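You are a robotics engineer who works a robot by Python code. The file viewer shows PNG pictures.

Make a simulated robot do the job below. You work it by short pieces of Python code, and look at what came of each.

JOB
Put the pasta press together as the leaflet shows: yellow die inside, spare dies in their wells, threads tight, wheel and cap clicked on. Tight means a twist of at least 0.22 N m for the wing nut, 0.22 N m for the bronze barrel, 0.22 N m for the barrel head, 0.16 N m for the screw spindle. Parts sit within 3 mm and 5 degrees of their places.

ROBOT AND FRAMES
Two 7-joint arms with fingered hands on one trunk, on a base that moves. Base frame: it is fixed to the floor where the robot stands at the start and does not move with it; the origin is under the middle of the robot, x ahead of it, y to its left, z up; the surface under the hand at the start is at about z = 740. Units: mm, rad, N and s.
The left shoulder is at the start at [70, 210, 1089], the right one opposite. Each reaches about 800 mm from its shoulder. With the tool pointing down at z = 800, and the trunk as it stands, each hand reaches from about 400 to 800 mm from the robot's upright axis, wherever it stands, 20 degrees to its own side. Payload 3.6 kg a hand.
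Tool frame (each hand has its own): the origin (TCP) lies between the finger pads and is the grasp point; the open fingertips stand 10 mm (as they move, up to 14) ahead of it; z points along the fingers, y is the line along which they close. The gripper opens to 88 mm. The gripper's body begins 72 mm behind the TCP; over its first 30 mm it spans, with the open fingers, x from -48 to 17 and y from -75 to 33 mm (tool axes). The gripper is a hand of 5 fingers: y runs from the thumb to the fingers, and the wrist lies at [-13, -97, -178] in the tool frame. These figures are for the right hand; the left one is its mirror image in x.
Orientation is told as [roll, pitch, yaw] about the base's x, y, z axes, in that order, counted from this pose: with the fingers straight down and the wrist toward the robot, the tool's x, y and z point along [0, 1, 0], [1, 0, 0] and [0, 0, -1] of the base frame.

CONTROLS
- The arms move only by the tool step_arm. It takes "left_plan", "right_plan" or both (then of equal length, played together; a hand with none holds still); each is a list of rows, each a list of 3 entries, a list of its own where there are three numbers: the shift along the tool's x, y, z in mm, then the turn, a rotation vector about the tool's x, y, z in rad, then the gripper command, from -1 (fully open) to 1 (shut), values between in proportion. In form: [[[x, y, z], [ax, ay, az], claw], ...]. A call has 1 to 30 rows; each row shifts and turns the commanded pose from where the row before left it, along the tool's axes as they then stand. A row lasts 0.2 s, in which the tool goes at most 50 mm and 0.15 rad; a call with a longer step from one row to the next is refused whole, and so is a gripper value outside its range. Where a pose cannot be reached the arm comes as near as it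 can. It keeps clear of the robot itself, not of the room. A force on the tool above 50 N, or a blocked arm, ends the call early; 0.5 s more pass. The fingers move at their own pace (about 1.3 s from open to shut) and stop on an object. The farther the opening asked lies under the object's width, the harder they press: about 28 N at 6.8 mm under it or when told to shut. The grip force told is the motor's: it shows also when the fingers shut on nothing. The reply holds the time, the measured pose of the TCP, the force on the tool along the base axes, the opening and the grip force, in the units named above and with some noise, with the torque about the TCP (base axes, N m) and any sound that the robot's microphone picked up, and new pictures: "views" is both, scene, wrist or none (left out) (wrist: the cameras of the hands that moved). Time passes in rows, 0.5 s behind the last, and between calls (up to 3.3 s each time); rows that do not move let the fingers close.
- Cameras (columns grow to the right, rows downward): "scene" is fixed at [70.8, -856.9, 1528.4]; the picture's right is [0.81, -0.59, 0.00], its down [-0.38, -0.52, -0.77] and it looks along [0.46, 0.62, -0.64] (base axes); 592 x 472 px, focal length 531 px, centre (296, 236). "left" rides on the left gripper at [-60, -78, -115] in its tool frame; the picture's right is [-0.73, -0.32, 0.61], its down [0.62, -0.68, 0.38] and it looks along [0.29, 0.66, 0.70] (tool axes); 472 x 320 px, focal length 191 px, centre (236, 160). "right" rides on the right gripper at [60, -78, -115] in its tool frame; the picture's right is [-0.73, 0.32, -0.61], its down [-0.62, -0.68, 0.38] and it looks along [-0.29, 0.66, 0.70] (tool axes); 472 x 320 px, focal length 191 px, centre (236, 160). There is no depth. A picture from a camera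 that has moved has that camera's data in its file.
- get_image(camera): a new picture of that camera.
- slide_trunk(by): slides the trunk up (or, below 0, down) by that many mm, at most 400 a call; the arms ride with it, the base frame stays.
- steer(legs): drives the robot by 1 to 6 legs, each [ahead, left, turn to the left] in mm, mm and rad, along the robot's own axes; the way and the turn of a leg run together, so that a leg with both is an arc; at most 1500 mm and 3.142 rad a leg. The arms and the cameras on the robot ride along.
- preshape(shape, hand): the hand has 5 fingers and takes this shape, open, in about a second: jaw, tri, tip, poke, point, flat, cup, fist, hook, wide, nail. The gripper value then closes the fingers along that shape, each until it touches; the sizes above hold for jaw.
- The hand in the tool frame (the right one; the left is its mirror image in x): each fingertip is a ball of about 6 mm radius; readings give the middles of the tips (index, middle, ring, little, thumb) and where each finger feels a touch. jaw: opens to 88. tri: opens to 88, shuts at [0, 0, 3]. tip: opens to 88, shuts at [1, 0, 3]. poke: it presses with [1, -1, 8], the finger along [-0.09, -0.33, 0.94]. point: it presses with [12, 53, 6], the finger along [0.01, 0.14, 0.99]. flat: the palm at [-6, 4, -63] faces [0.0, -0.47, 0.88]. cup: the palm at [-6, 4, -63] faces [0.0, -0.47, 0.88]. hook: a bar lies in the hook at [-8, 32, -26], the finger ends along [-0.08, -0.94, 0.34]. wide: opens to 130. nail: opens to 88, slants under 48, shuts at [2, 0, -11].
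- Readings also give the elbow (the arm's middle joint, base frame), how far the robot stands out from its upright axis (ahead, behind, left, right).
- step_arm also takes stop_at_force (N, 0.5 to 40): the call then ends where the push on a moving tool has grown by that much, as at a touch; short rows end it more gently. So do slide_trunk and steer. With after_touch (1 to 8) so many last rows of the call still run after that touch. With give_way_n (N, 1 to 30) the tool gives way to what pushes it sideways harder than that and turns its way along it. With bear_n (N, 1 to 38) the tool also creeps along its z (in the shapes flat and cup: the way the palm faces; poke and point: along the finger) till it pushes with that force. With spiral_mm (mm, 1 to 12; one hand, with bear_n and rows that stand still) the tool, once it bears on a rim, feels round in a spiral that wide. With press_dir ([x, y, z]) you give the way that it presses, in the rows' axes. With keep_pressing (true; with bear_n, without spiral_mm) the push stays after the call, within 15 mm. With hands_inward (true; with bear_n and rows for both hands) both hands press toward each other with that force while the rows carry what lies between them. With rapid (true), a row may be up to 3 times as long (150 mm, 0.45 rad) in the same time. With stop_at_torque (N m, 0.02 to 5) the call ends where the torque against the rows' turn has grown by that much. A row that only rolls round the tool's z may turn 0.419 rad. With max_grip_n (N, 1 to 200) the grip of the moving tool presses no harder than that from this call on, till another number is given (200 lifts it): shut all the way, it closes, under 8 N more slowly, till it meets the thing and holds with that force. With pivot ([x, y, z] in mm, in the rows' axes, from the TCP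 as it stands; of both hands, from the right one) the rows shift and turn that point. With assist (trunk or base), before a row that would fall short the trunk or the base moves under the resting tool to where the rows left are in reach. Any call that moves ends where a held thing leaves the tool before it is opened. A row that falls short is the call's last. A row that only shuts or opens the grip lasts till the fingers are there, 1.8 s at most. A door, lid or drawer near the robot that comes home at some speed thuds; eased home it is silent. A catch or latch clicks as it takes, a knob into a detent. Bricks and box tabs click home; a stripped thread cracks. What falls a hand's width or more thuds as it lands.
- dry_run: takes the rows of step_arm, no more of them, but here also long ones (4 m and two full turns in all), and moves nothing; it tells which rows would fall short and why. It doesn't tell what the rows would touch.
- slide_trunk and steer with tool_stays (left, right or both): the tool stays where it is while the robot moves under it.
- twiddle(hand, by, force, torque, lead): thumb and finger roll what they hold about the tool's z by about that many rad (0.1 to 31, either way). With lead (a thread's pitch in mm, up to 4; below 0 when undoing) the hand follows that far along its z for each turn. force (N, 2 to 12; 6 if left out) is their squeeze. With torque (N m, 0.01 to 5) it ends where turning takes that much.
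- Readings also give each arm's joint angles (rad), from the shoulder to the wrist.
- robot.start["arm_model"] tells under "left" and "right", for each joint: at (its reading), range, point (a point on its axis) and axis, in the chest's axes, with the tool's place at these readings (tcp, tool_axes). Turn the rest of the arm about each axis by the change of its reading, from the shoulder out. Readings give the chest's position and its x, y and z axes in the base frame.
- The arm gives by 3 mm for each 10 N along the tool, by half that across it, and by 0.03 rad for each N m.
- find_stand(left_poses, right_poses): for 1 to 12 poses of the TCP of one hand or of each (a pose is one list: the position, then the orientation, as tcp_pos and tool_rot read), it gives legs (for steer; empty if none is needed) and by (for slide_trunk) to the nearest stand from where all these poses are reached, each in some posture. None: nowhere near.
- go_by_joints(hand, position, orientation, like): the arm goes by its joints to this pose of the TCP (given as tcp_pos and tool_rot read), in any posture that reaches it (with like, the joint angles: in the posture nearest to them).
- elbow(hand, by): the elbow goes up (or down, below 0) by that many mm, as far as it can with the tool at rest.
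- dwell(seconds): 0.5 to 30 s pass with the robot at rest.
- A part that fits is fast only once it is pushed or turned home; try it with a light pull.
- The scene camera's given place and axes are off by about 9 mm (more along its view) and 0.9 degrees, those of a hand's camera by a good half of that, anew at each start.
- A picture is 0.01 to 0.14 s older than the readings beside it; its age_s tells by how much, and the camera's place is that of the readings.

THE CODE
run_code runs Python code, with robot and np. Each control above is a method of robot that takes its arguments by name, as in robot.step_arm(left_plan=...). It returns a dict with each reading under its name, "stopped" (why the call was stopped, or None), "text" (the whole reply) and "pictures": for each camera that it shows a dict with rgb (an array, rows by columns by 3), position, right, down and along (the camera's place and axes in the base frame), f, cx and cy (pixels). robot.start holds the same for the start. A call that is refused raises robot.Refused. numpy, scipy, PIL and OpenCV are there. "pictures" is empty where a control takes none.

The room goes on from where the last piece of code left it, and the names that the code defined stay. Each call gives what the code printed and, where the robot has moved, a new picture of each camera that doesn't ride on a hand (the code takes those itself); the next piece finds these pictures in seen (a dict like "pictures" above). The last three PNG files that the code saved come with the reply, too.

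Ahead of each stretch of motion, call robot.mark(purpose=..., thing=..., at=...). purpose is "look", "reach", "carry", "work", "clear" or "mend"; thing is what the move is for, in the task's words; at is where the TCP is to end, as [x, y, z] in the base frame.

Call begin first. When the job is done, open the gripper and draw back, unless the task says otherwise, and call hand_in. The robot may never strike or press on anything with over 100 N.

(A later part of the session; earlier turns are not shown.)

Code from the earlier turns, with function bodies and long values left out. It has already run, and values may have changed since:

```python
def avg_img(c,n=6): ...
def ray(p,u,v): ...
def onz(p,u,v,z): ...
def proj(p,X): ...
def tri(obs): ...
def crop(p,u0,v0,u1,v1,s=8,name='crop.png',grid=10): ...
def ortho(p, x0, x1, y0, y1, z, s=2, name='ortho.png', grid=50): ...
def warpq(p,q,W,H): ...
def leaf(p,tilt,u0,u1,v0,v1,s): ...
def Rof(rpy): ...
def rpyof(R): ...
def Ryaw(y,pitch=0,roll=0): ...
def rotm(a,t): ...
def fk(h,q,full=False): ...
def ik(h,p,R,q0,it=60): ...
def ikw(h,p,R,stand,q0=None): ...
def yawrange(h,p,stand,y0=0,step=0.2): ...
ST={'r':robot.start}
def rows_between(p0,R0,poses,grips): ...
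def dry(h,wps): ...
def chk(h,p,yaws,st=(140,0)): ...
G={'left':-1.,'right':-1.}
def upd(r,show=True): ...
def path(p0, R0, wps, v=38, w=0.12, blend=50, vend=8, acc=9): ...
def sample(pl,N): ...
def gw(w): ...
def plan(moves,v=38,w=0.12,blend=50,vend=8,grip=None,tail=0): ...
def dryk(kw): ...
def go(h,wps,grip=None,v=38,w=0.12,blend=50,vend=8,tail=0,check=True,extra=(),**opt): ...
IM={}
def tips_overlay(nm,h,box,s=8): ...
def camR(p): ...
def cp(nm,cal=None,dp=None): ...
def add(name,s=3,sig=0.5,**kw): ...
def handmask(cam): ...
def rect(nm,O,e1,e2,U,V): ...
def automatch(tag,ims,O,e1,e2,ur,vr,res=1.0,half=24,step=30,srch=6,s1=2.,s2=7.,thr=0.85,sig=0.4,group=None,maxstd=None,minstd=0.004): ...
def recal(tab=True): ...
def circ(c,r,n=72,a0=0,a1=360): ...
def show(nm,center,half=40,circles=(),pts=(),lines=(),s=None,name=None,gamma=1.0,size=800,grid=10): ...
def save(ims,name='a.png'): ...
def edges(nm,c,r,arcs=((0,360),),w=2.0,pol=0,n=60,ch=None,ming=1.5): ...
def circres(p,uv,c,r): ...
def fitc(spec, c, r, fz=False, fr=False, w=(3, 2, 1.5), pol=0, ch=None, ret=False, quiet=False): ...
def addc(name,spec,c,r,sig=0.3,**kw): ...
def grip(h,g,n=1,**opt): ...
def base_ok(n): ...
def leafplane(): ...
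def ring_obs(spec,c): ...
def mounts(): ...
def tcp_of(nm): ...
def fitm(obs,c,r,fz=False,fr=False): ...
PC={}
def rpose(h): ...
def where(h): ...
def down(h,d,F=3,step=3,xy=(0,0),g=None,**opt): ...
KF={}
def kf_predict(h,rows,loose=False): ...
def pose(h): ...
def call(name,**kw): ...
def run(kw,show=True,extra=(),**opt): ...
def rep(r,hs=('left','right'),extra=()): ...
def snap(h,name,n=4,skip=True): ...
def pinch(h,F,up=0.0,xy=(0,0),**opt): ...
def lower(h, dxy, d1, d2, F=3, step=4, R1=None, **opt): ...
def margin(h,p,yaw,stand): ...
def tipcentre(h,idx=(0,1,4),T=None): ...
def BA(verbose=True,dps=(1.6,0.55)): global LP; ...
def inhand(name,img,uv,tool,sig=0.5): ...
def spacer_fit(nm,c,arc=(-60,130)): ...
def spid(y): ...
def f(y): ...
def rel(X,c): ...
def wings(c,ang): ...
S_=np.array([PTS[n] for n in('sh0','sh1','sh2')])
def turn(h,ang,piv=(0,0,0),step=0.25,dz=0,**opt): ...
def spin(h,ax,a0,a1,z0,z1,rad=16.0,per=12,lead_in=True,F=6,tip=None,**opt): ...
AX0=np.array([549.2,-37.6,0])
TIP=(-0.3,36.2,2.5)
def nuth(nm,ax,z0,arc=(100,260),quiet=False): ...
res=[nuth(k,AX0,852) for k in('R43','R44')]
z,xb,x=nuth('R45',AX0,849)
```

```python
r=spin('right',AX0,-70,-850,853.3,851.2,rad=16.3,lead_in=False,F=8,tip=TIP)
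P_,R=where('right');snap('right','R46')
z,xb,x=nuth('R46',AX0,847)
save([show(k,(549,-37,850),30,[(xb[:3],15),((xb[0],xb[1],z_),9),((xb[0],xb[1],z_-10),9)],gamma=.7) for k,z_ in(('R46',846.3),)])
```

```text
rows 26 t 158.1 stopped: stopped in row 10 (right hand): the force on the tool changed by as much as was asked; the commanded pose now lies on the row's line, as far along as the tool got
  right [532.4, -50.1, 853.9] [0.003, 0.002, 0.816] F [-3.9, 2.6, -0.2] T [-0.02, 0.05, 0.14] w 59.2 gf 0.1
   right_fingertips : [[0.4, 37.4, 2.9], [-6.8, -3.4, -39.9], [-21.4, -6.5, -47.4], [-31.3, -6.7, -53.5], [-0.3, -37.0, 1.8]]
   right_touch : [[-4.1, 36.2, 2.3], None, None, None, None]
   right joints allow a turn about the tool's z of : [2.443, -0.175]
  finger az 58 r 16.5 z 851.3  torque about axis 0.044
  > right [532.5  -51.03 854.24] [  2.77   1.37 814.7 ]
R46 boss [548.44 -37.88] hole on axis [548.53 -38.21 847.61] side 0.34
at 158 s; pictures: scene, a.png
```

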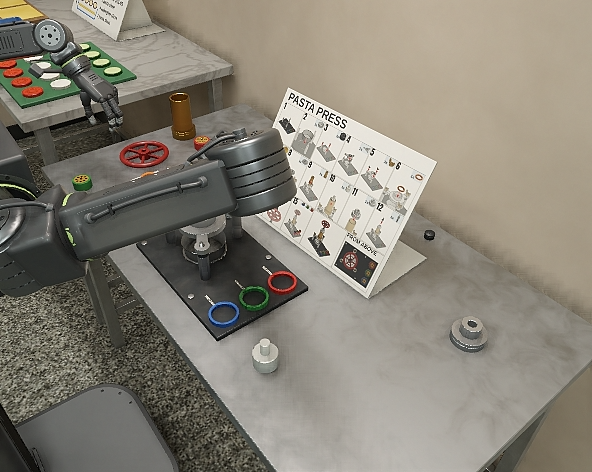

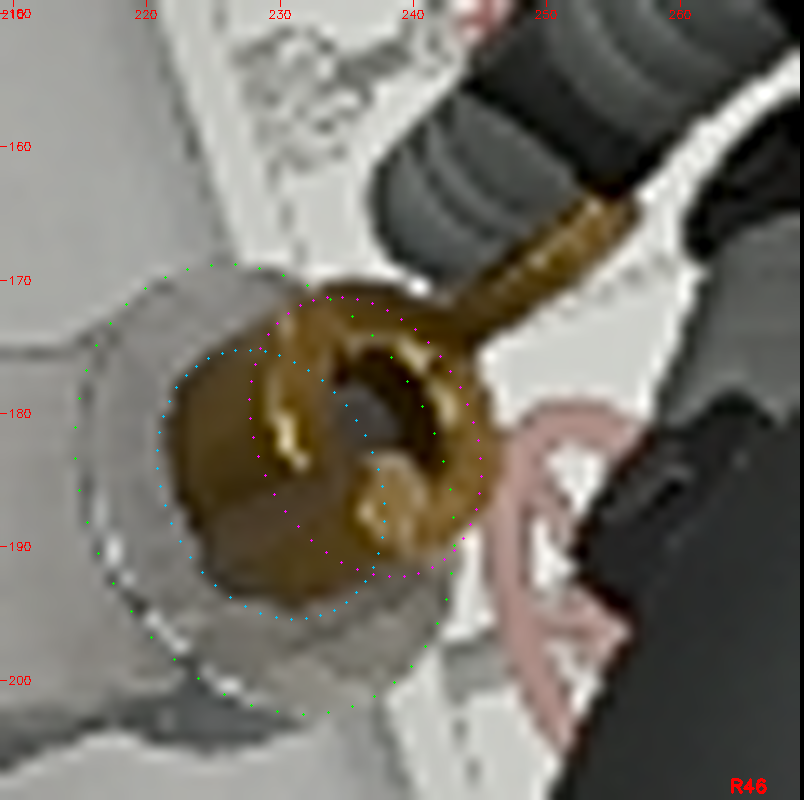

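```python
r=spin('right',AX0,58,58-600,851.8,850.8,rad=16.0,lead_in=False,F=13,tip=TIP)
P_,R=where('right');snap('right','R47')
z,xb,x=nuth('R47',AX0,847)
save([show(k,(549,-37,850),30,[(xb[:3],15),((xb[0],xb[1],z_),9),((xb[0],xb[1],z_-10),9)],gamma=.7) for k,z_ in(('R47',846.3),)])
```

```text
rows 20 t 159.8 stopped: stopped in row 4 (right hand): the force on the tool changed by as much as was asked; the commanded pose now lies on the row's line, as far along as the tool got
  right [534.8, -60.6, 853.6] [0.006, 0.001, 0.853] F [-5.0, 13.5, -0.2] T [0.02, 0.01, 0.5] w 62.5 gf 0.1
   right_fingertips : [[0.2, 40.8, 3.4], [-6.8, -3.4, -39.9], [-21.4, -6.5, -47.4], [-31.3, -6.7, -53.5], [-0.3, -37.0, 1.8]]
   right_touch : [[-1.9, 40.4, 2.8], None, None, None, None]
   right joints allow a turn about the tool's z of : [2.443, -0.175]
  finger az 33 r 14.7 z 851.1  torque about axis 0.192
  > right [534.88 -60.58 854.53] [  6.26   0.73 852.51]
R47 boss [549.1  -37.49] hole on axis [548.89 -37.   848.32] side -0.53
at 160 s; pictures: scene, a.png
```

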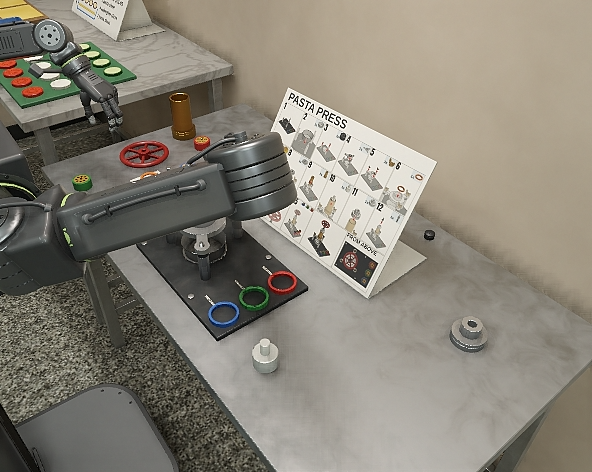

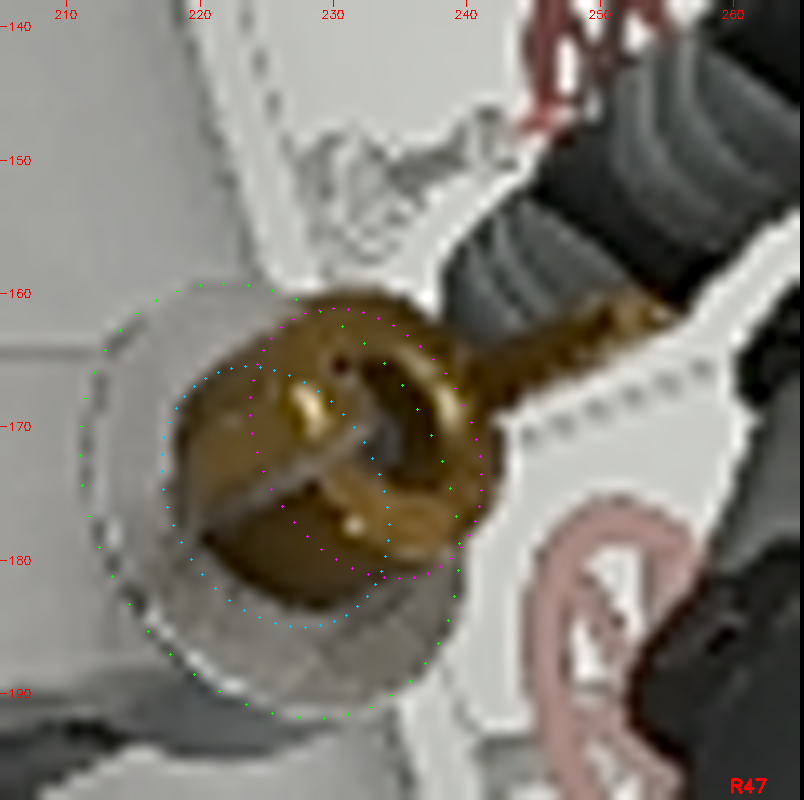

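```python
def push_wing(h,ax,ang,d,inward=0):
    p,R=pose(h);a=np.radians(ang);v=d*np.array([np.sin(a),-np.cos(a),0])-inward*np.array([np.cos(a),np.sin(a),0])
    n=2 if abs(d)>2.5 else 1
    r=run({h+'_plan':[[list(R.T@v/n),[0,0,0],G[h]]]*n+[[[0,0,0],[0,0,0],G[h]]]*3},extra=('fingertips',))
    p,R=pose(h);F=np.array(r.get(h+'_mean force',r[h+'_wrist_force']));t=r.get(h+'_touch',[None])[0]
    T1=r[h+'_ft_torque'][2]+np.cross((p-ax)*[1,1,0]/1000,F)[2];c=None if t is None else p+R@np.array(t)-ax
    print('  torque by sensor %.3f'%T1,'by contact',None if t is None else round(np.cross(c*[1,1,0]/1000,F)[2],3),'contact',c);return r
r=push_wing('right',AX0,5,4.5)
snap('right','R48')
save([show(k,(549,-37,850),30,lines=wings((549.1,-37.5,848),np.radians(a)),gamma=.7) for k,a in(('R47',8),('R48',0))])
```

```text
rows 5 t 161.5 stopped: None
  right [535.1, -60.8, 853.9] [0.01, -0.002, 0.859] F [-1.0, 22.1, 0.2] T [0.04, 0.06, 0.67] w 62.1 gf 0.1
   right_mean force : [-2.59, 21.38, -0.84]
   right_fingertips : [[0.4, 39.6, 2.6], [-6.8, -3.4, -39.9], [-21.4, -6.5, -47.4], [-31.3, -6.7, -53.5], [-0.3, -37.0, 1.8]]
   right_touch : [[-1.8, 37.8, 3.6], None, None, None, None]
   right joints allow a turn about the tool's z of : [2.443, 0.0]
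  torque by sensor 0.299 by contact 0.257 contact [ 11.53   4.12 850.49]
at 162 s; pictures: scene, a.png
```

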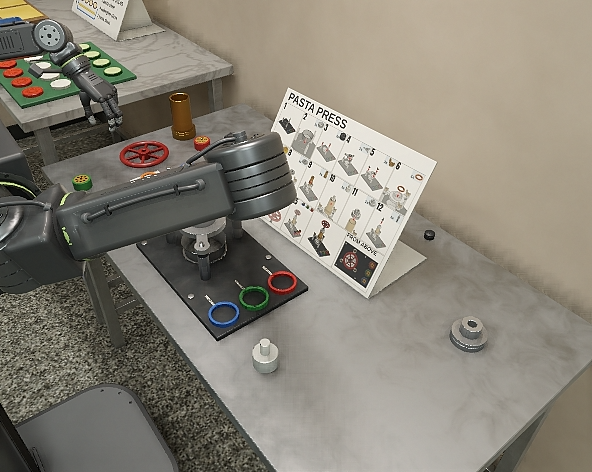

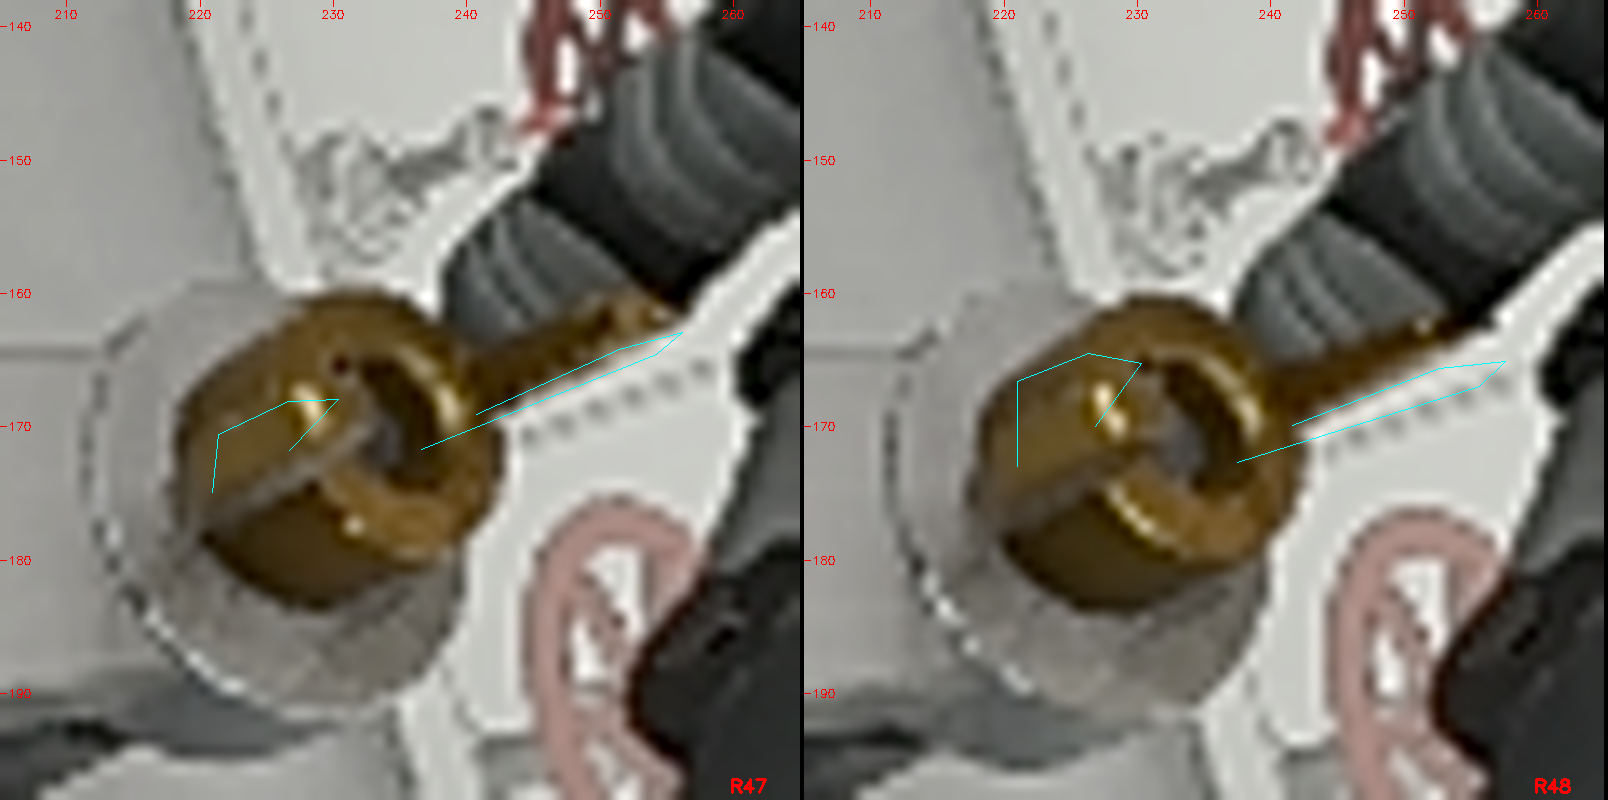

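```python
r=push_wing('right',AX0,8,2.2)
snap('right','R49')
robot.mark(purpose='clear',thing='wing nut',at=[520,-230,935])
p,R=pose('right')
# take the push off along the way it came, then rise
rows=[[list(R.T@np.array([-1.5,8,0])),[0,0,0],G['right']],[list(R.T@np.array([0,8,1.])),[0,0,0],G['right']]]
r=run({'right_plan':rows});KF.pop('right');PC.clear()
where('right');snap('right','R50')
save([show(k,(549,-37,850),30,lines=wings((549.1,-37.5,847.5),np.radians(a)),gamma=.7) for k,a in(('R49',8),('R50',8))])
```

```text
rows 4 t 162.4 stopped: None
  right [535.4, -60.4, 854.3] [0.01, -0.002, 0.861] F [0.2, 27.8, -0.8] T [0.01, 0.02, 0.66] w 61.4 gf 0.0
   right_mean force : [-0.62, 26.35, -1.38]
   right_fingertips : [[0.2, 39.3, 3.0], [-6.8, -3.4, -39.9], [-21.4, -6.5, -47.4], [-31.3, -6.7, -53.5], [-0.3, -37.0, 1.8]]
   right_touch : [[-2.5, 37.6, 3.4], None, None, None, None]
   right joints allow a turn about the tool's z of : [2.443, 0.0]
  torque by sensor 0.287 by contact 0.34 contact [ 12.8    3.95 851.35]
rows 2 t 163.4 stopped: None
  right [537.8, -51.0, 855.5] [0.004, -0.001, 0.844] F [4.7, 13.9, -2.2] T [0.02, 0.01, 0.24] w 52.5 gf 0.0
   right_touch : [[-4.2, 26.7, 2.3], None, None, None, None]
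   right joints allow a turn about the tool's z of : [2.443, -0.175]
  > right [538.33 -51.51 855.14] [  4.73  -0.6  842.59]
at 164 s; pictures: scene, a.png
```

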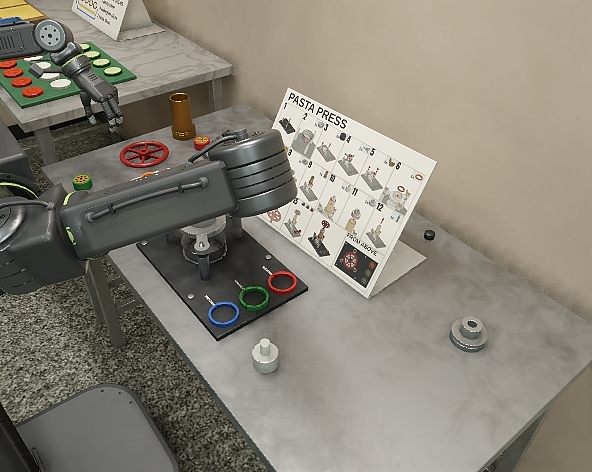

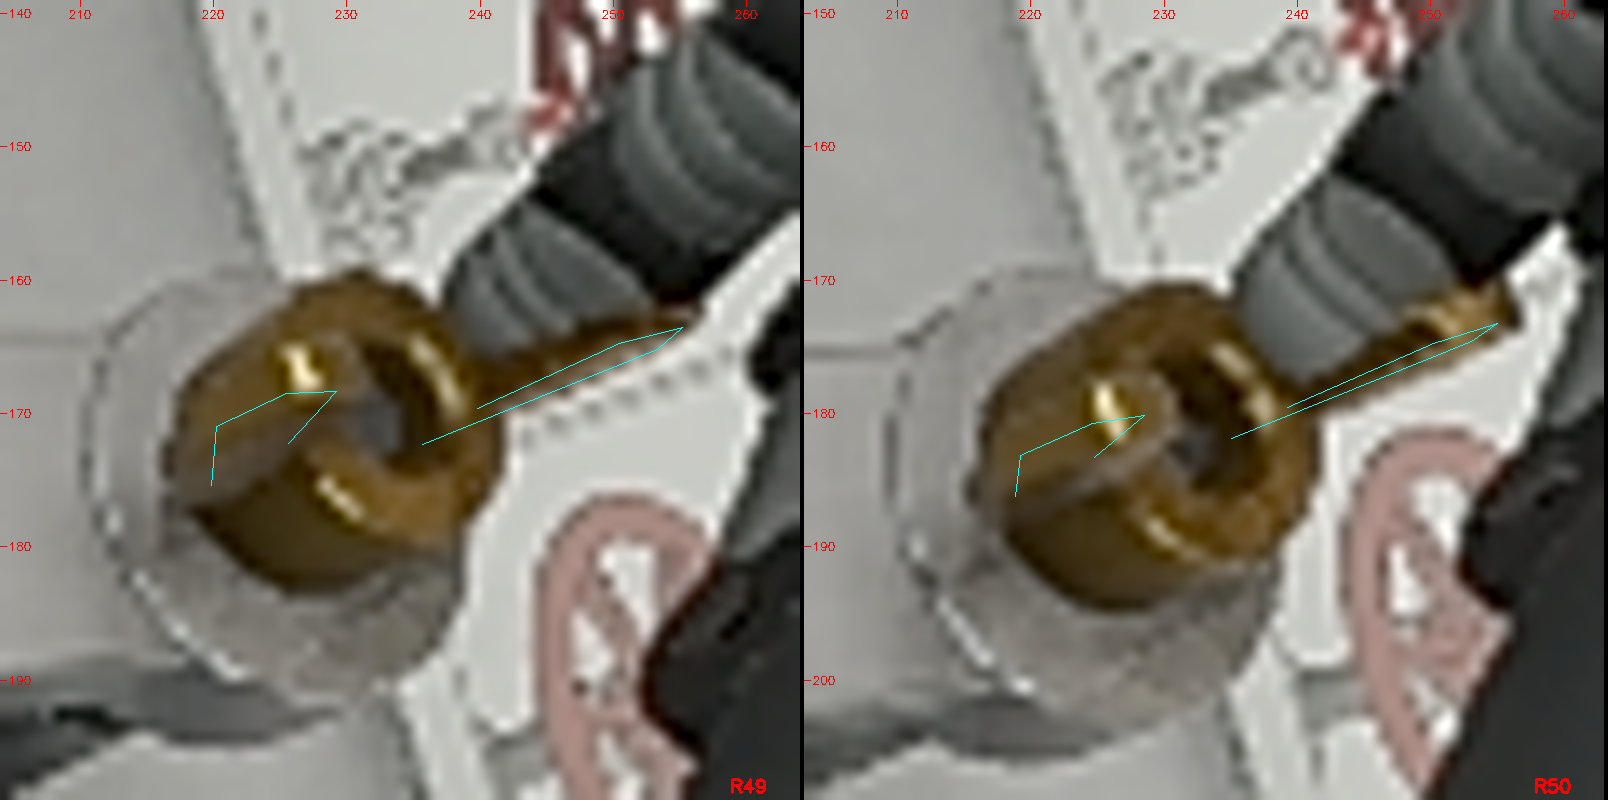

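```python
p,R=pose('right')
go('right',[(p+[2,9,1],R),(p+[2,11,45],R)],blend=6,v=20,extra=('fingertips',))
P_,R=where('right');snap('right','R51')
z,xb,x=nuth('R51',AX0,847)
save([show('R51',(549,-37,850),26,[(xb[:3],15),((xb[0],xb[1],847.4),9),((xb[0],xb[1],836.4),9)],lines=wings((xb[0],xb[1],847.4),np.radians(8)),gamma=.7)])
```

```text
rows 4 t 166.1 stopped: None
  right [537.7, -44.2, 900.7] [0.004, 0.003, 0.833] F [-0.2, 0.0, 0.9] T [-0.01, 0.0, 0.02] w 60.0 gf 0.0
   right_fingertips : [[-0.2, 36.3, 4.2], [-6.8, -3.4, -39.9], [-21.4, -6.5, -47.4], [-31.3, -6.7, -53.5], [-0.3, -37.0, 1.8]]
   right joints allow a turn about the tool's z of : [2.269, -1.571]
  > right [537.99 -44.78 901.1 ] [  4.     2.93 833.21]
R51 boss [548.42 -38.65] hole on axis [548.19 -37.71 849.25] side -0.97
at 166 s; pictures: scene, a.png
```

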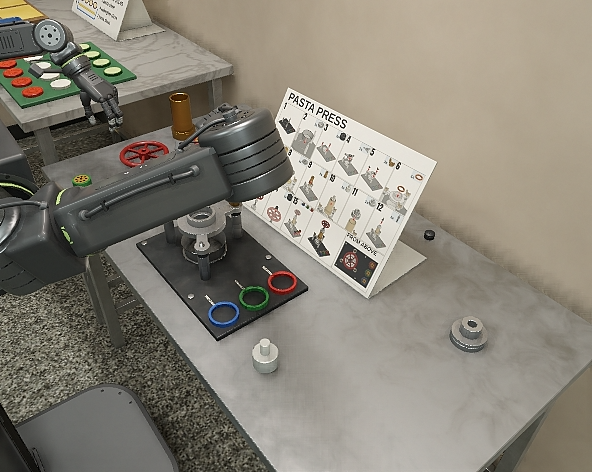

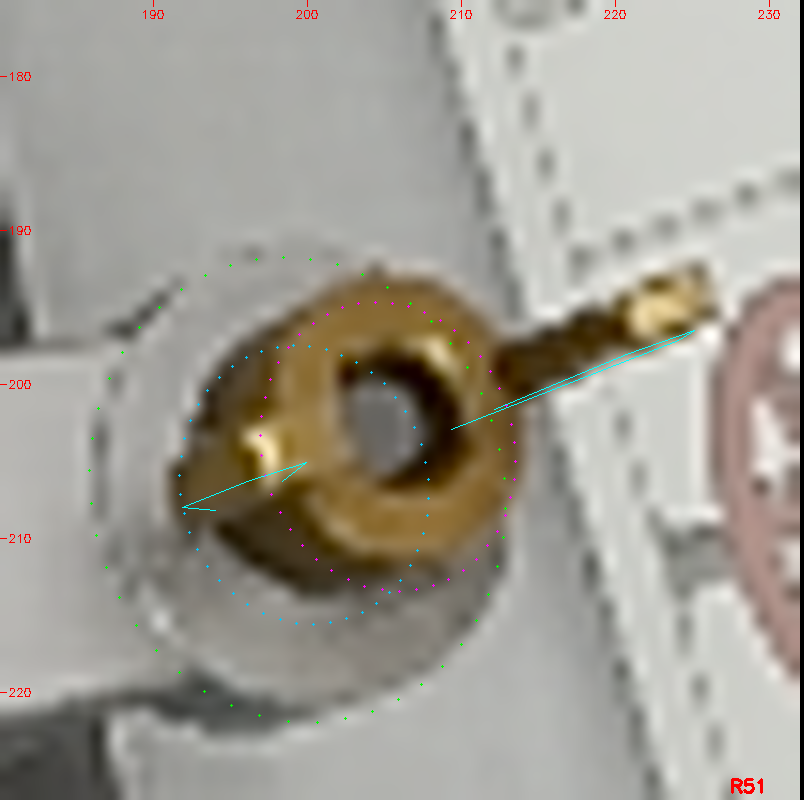

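```python
SP=tri([(cp('L17'),353.7,288.3),(cp('R29'),220,54.5),(cp('L0'),330,220),(cp('L1'),366,271.5),(cp('R24'),278,79)]);print(SP)
sx,sy,sz=SP[0]
xc=fitc({'L17':None},(sx,sy,815),16,fz=True,pol=-1)
cs=[((sx,sy,z),r_) for z,r_ in((sz,5),(815,16),(803,16),(768,14),(746,14))]
save([show('R20',(sx,sy,800),50,cs,size=600),show('R29',(sx,sy,800),36,cs,size=600),show('L17',(sx,sy,800),32,cs,size=600)])
save([show('R20',(sx,sy,800),50,size=900)],'b.png')
```

```text
(array([489.66, 153.98, 854.14]), [array([1.3, 0.3]), array([1. , 0.4]), array([-0.3,  0.3]), array([0.5, 0.5]), array([-0. ,  0.3])])
circle [491.11 154.6  815.    14.59] n 58 med 0.09
at 166 s; pictures: a.png, b.png
```

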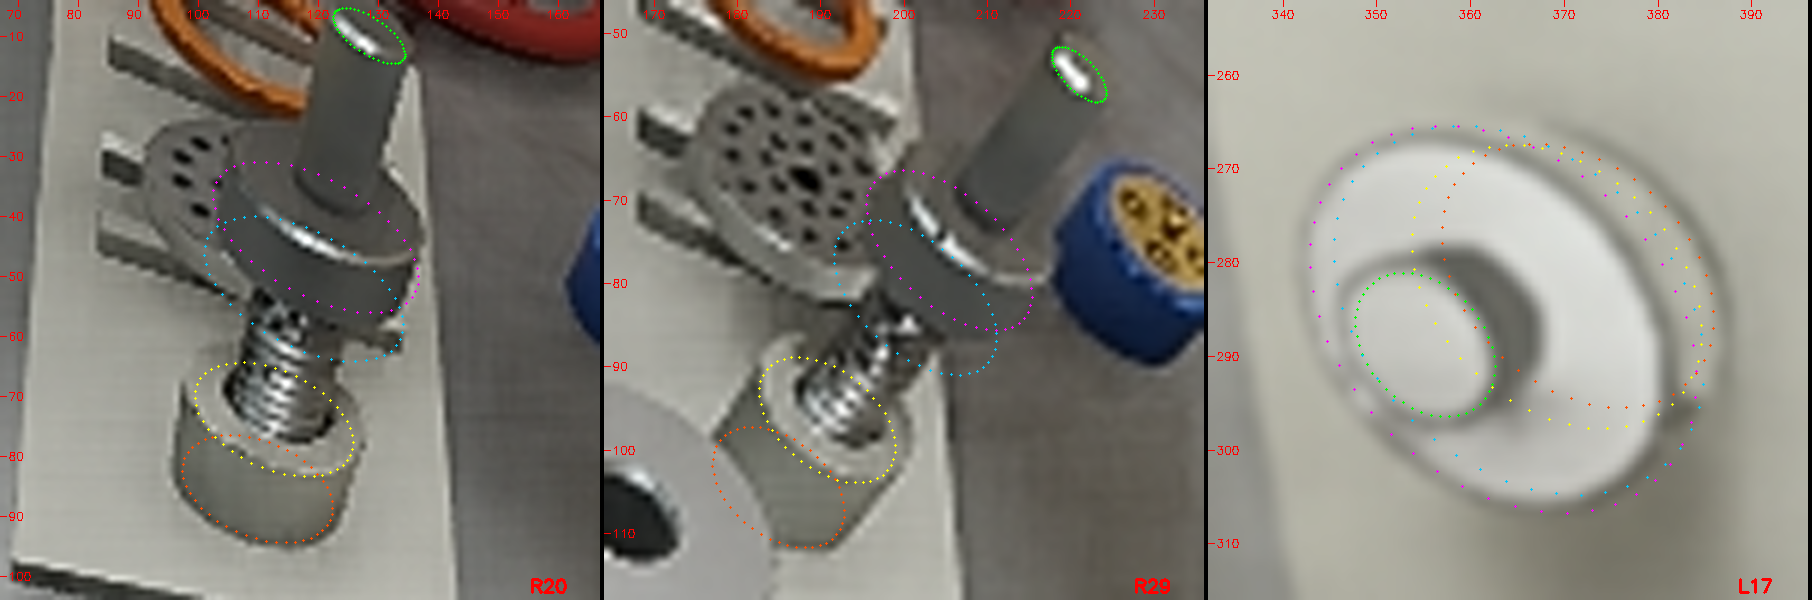

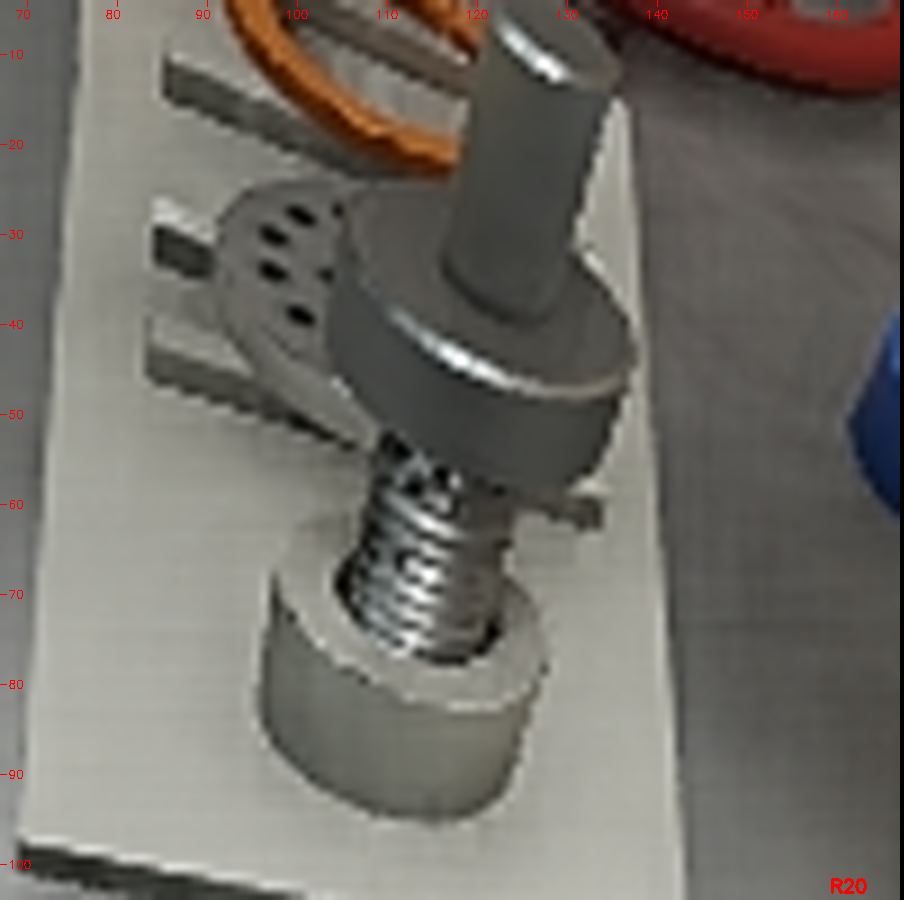

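```python
def go2(moves,grip=None,v=38,w=0.12,blend=50,vend=8,extra=(),**opt):
    kw=plan(moves,v,w,blend,vend,grip);ok,t=dryk(kw)
    if not ok: print('NOT RUN:',t); raise RuntimeError('short')
    return run(kw,extra=extra,**opt)
R_=Ryaw(-0.47);t=np.array([594.1,124.7,0])-R_@[-0.3,0,0]
robot.mark(purpose='reach',thing='wing nut',at=[t[0],t[1],751])
go2({'left':[(t+[0,5,915],R_),(t+[0,0,800],R_)],'right':[((500,-200,915),Ryaw(1.0)),((430,-370,905),Ryaw(1.1))]},vend=5)
r=call('preshape',shape='tip',hand='left');G['left']=-1;print(r['left_fingertips'])
where('left');snap('left','L52');snap('right','R52')
x=fitc({'L52':None},(594.1,124.7,750.8),4.5,fz=True,pol=1)
save([crop(IM['R52'],0,0,472,320,2.3,None,20),show('L52',x[:3],28,[(x[:3],x[3]),(x[:3],9),(x[:3]-[0,0,11],9)],lines=wings(x,np.radians(102.5)),gamma=.7,size=736)])
```

```text
rows 13 t 169.8 stopped: None
  left [595.1, 125.5, 798.3] [-0.003, 0.0, -0.469] F [1.4, 0.6, 0.3] T [0.03, -0.03, 0.0] w 48.1 gf 0.0
  right [430.6, -370.7, 902.7] [0.003, -0.002, 1.099] F [-0.3, -0.7, 0.7] T [-0.03, 0.01, 0.01] w 60.0 gf 0.1
   left joints allow a turn about the tool's z of : [1.571, -2.269]
   right joints allow a turn about the tool's z of : [1.396, -0.873]
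[[-0.8, 48.6, 2.9], [7.5, -3.0, -35.5], [20.9, -6.1, -46.4], [30.2, -6.9, -52.9], [0.0, -50.2, 1.7]]
  > left [594.72 125.3  799.2 ] [  -2.04   -0.18 -469.27]
circle [595.16 124.99 750.8    4.52] n 58 med 0.23
at 171 s; pictures: scene, a.png
```

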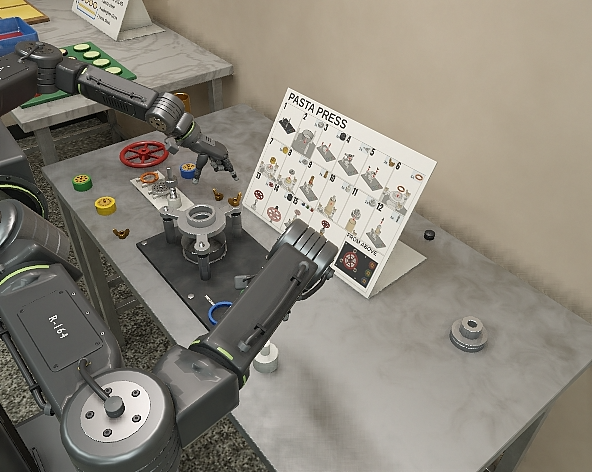

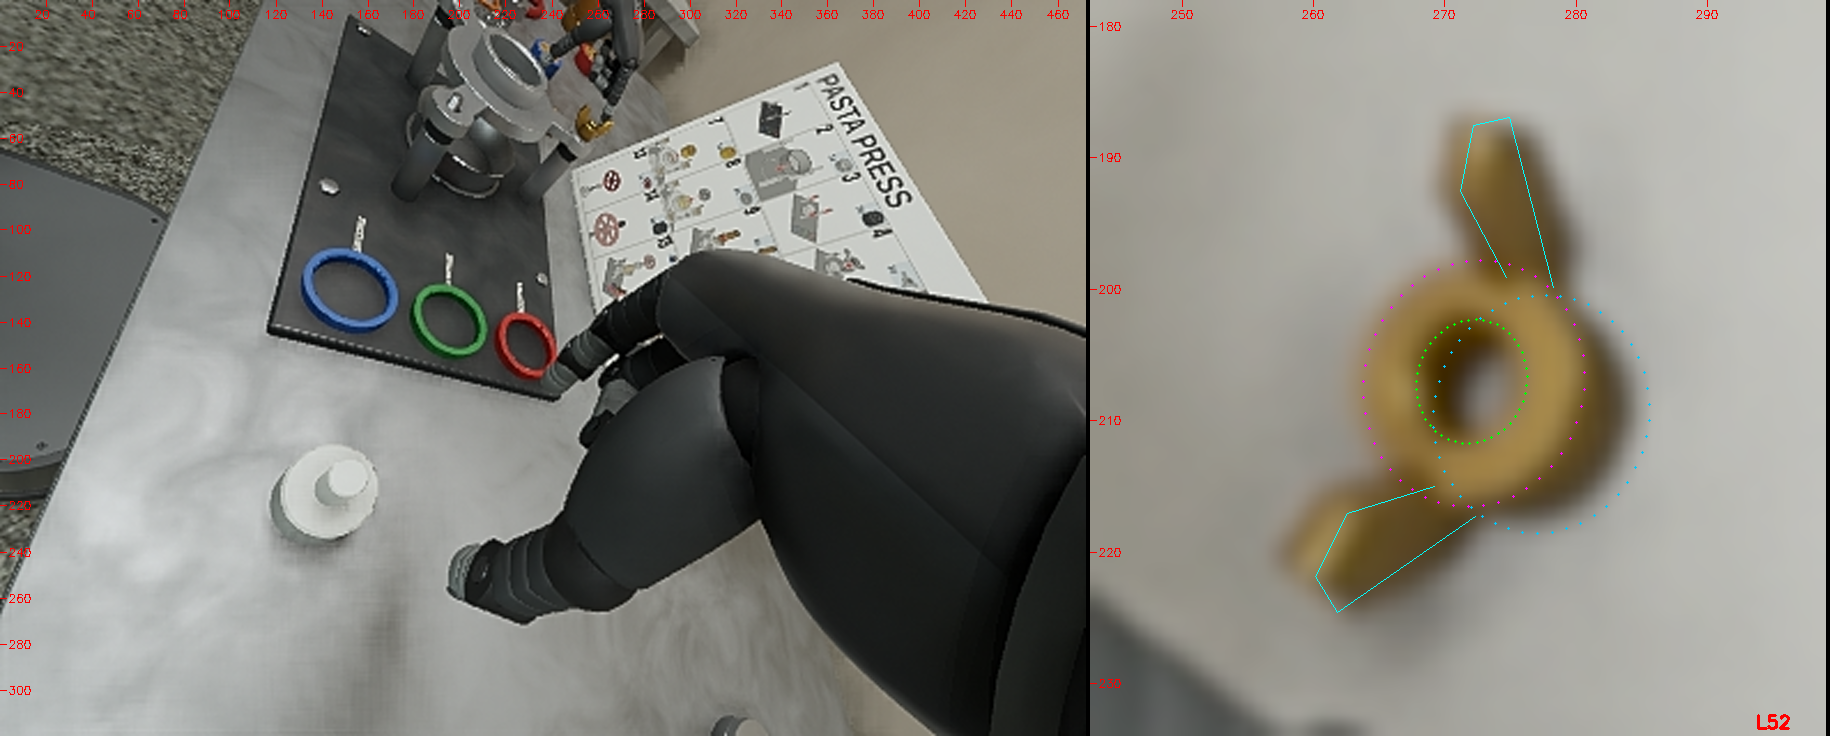

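```python
def pick_nut(h,c,R_,xo):
    t=np.array([c[0],c[1],0])-R_@[xo,0,0]
    go(h,[(t+[0,0,774],R_),(t+[0,0,755],R_)],grip=gw(32),v=10,vend=3)
    p,R=pose(h);down(h,p[2]-751,2,2.5,show=False)
    return pinch(h,10)
r=pick_nut('left',(595.6,125.2),R_,-0.4)
P_,R=where('left');snap('left','L53');zt=P_[2]-750.8
x=fitc({'L53':None},(595.5,125.2,750.8),4.5,fz=True,pol=1);off=R.T@(x[:3]-P_);print(off)
assert 11<r['left_gripper_width']<19
R_=Ryaw(0.5);t=S_[2]*[1,1,0]-R_@[off[0],off[1],0]
robot.mark(purpose='carry',thing='wing nut',at=[t[0],t[1],855])
go('left',[(P_+[0,0,140],R),(t+[10,25,902],Ryaw(0.45)),(t+[0,0,880],R_)],blend=[45,25],vend=5)
P_,R=where('left');snap('left','L54');snap('right','R54')
x2=fitc({'L54':None},P_+R@off,4.5,fz=True,pol=1);print(R.T@(x2[:3]-P_))
xb=fitc({'L54':None},(S_[2][0],S_[2][1],836.4),15,fz=True,fr=True)
save([show('L53',(245,195),30,[(x[:3],x[3]),(x[:3],9),(x[:3]-[0,0,11],9)],gamma=.7),show('L54',(258,200),36,[((S_[2][0],S_[2][1],846),3.1),(xb[:3],15),(x2[:3],9),(x2[:3]-[0,0,11],9),(x2[:3],x2[3])],gamma=0.7)])
```

```text
rows 5 t 174.8 stopped: None
  left [594.2, 125.1, 754.7] [0.005, -0.001, -0.471] F [0.5, 0.3, 0.4] T [0.01, 0.01, -0.01] w 30.5 gf 0.1
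   left joints allow a turn about the tool's z of : [0.349, -2.269]
rows 1 t 177.7 stopped: None
  left [594.4, 124.7, 752.3] [0.005, -0.001, -0.471] F [0.2, -1.2, 0.4] T [-0.02, -0.01, 0.02] w 12.9 gf 10.0
   left_mean force : [0.09, 0.03, 0.08]
   left_fingertips : [[-1.1, 9.8, 2.5], [7.1, -3.2, -46.4], [20.7, -6.3, -51.2], [30.2, -7.0, -56.2], [-0.5, -14.4, 1.3]]
   left_touch : [[0.1, 6.0, 2.7], None, None, None, [-0.8, -11.2, 2.3]]
   left joints allow a turn about the tool's z of : [0.349, -2.269]
  > left [594.43 125.27 751.9 ] [   3.75   -0.54 -470.02]
circle [595.24 124.07 750.8    4.12] n 29 med 0.65
[-0.7   1.27  1.09]
rows 16 t 181.3 stopped: None
  left [423.0, -113.6, 880.4] [0.002, 0.0, 0.5] F [0.3, 0.3, -0.6] T [0.0, -0.02, -0.02] w 12.9 gf 10.2
   left_touch : [[-0.1, 6.2, 3.4], None, None, None, [-1.6, -11.2, 2.2]]
   left joints allow a turn about the tool's z of : [3.665, -0.349]
  > left [ 422.78 -113.69  880.74] [  2.65   0.76 499.21]
circle [ 424.27 -115.22  879.64    5.13] n 32 med 0.22
[-2.05  0.58  1.09]
circle [ 423.74 -114.45  836.4    15.  ] n 47 med 0.19
at 181 s; pictures: scene, a.png
```

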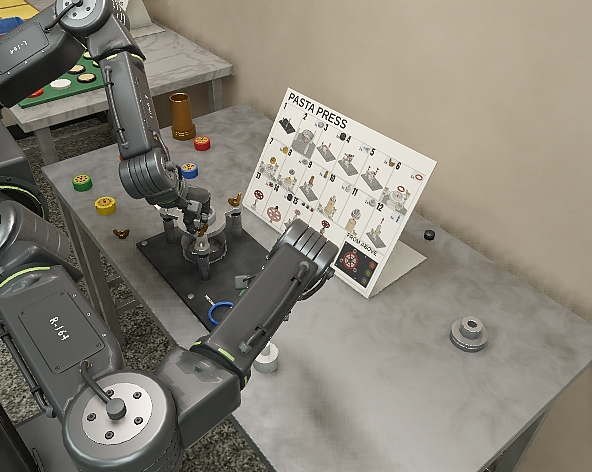

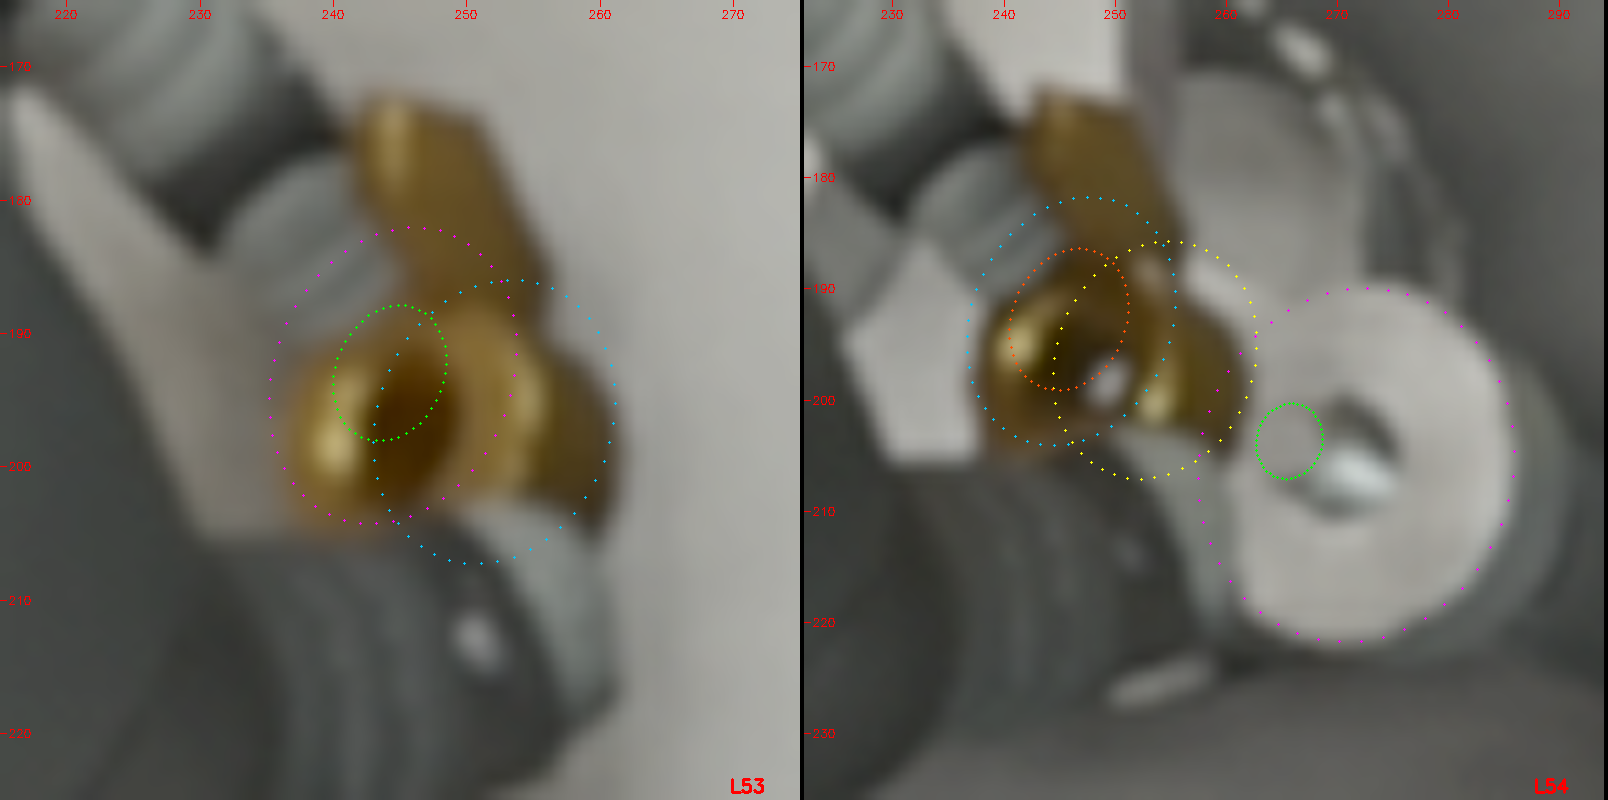

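```python
P3,R3=IM['L53']['tcp'];x=fitc({'L53':None},onz(cp('L53'),245.7,198.3,750.8),4.4,fz=True,pol=1,w=(1.5,1.5));print(R3.T@(x[:3]-P3))
x2=fitc({'L54':[(-10,120)]},onz(cp('L54'),245.7,198.3,P_[2]-zt),9,fz=True,fr=True,w=(2,1.5));print(R.T@(x2[:3]-P_))
x3=fitc({'L54':[(250,330)]},onz(cp('L54'),245.7,198.3,P_[2]-zt)-[0,0,10.5],9,fz=True,fr=True,w=(2,1.5));print(R.T@(x3[:3]-P_))
c=P_+R@(R3.T@(x[:3]-P3))
save([show('L54',(255,200),26,[((S_[2][0],S_[2][1],846),3.1),(c,9),(c-[0,0,10.5],9),(c,4.4)],gamma=0.6),show('R54',(423,-114,860),22,[((S_[2][0],S_[2][1],846),3.1),(c,9),(c-[0,0,10.5],9),(c,4.4),((S_[2][0],S_[2][1],836.4),15)],gamma=0.7)]);print(c,S_[2])
```

```text
circle [591.8  126.3  750.8    3.88] n 56 med 0.21
[-0.28 -2.81  1.09]
circle [ 420.37 -115.8   879.64    9.  ] n 21 med 0.21
[-0.7  -3.13  1.1 ]
circle [ 420.3  -115.06  869.14    9.  ] n 13 med 0.1
[-0.04 -2.83 11.6 ]
[ 420.45 -115.28  879.65] [ 423.19 -114.08  813.49]
at 181 s; pictures: a.png
```

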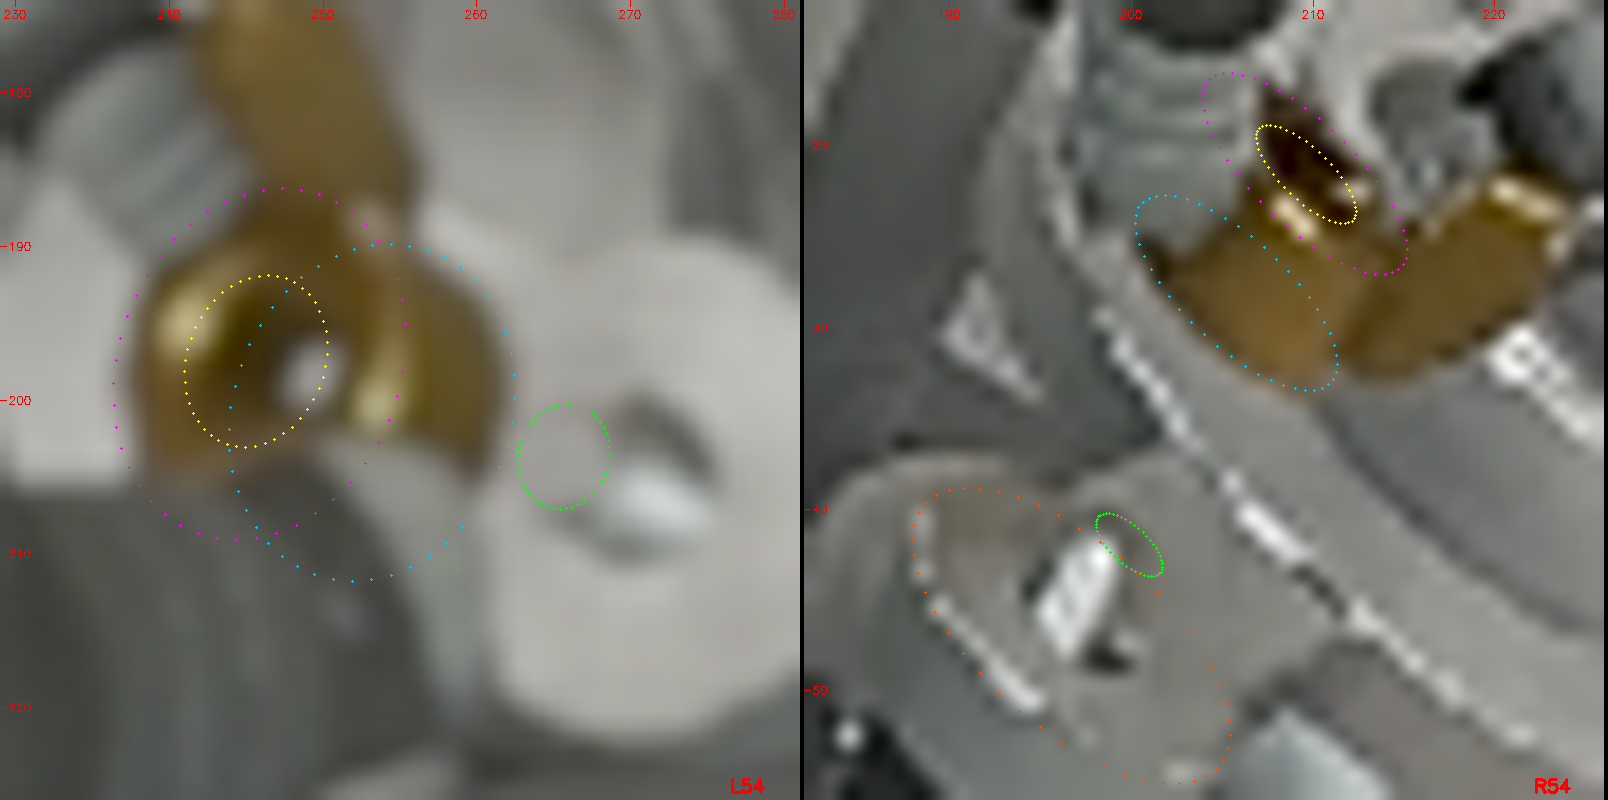

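```python
r=lower('left',(2.8,1.2),18,14,2.5,2.4)
P_,R=where('left');print('nut bottom',P_[2]-zt-11)
if P_[2]-zt-11<844.6:
    robot.mark(purpose='work',thing='wing nut',at=[423,-114,850])
    r=turn('left',1.55,(-0.3,-2.8,0),0.26,bear_n=3,stop_at_torque=0.2)
P_,R=where('left');snap('left','L55');snap('right','R55')
save([show('L55',(250,200),30,[((S_[2][0],S_[2][1],836.4),15)],gamma=0.6),show('R55',(423,-114,850),22,[((S_[2][0],S_[2][1],836.4),15)],gamma=0.7)])
```

```text
rows 2 t 182.2 stopped: None
  left [425.9, -112.9, 864.1] [0.003, -0.001, 0.496] F [0.3, 0.3, 0.1] T [0.02, 0.01, 0.01] w 12.9 gf 9.9
   left_touch : [[0.6, 5.5, 3.3], None, None, None, [-1.1, -11.1, 1.9]]
   left joints allow a turn about the tool's z of : [3.84, -0.349]
rows 6 t 183.9 stopped: stopped in row 6 (left hand): the force on the tool changed by as much as was asked; the commanded pose now lies on the row's line, as far along as the tool got
  left [423.8, -112.8, 855.1] [0.003, -0.001, 0.496] F [-0.4, 1.1, 1.0] T [0.04, -0.02, -0.01] w 13.0 gf 9.9
   left_touch : [[-0.1, 7.2, 3.2], None, None, None, [-0.4, -10.9, 1.7]]
   left joints allow a turn about the tool's z of : [3.84, -0.349]
  > left [ 424.22 -112.67  855.06] [  2.55  -0.07 496.1 ]
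nut bottom 842.9673721884867
turn t 185.8 stopped: None
  left [423.4, -115.6, 853.1] [0.005, -0.001, -1.055] F [-1.8, 3.0, 1.4] T [0.02, 0.02, 0.03] w 12.9 gf 9.9
   left_touch : [[-1.8, 6.7, 2.9], None, None, None, [-1.7, -9.9, 1.7]]
   left joints allow a turn about the tool's z of : [2.269, -1.92]
  > left [ 423.52 -115.43  853.63] [    4.31    -1.97 -1054.11]
at 186 s; pictures: scene, a.png
```

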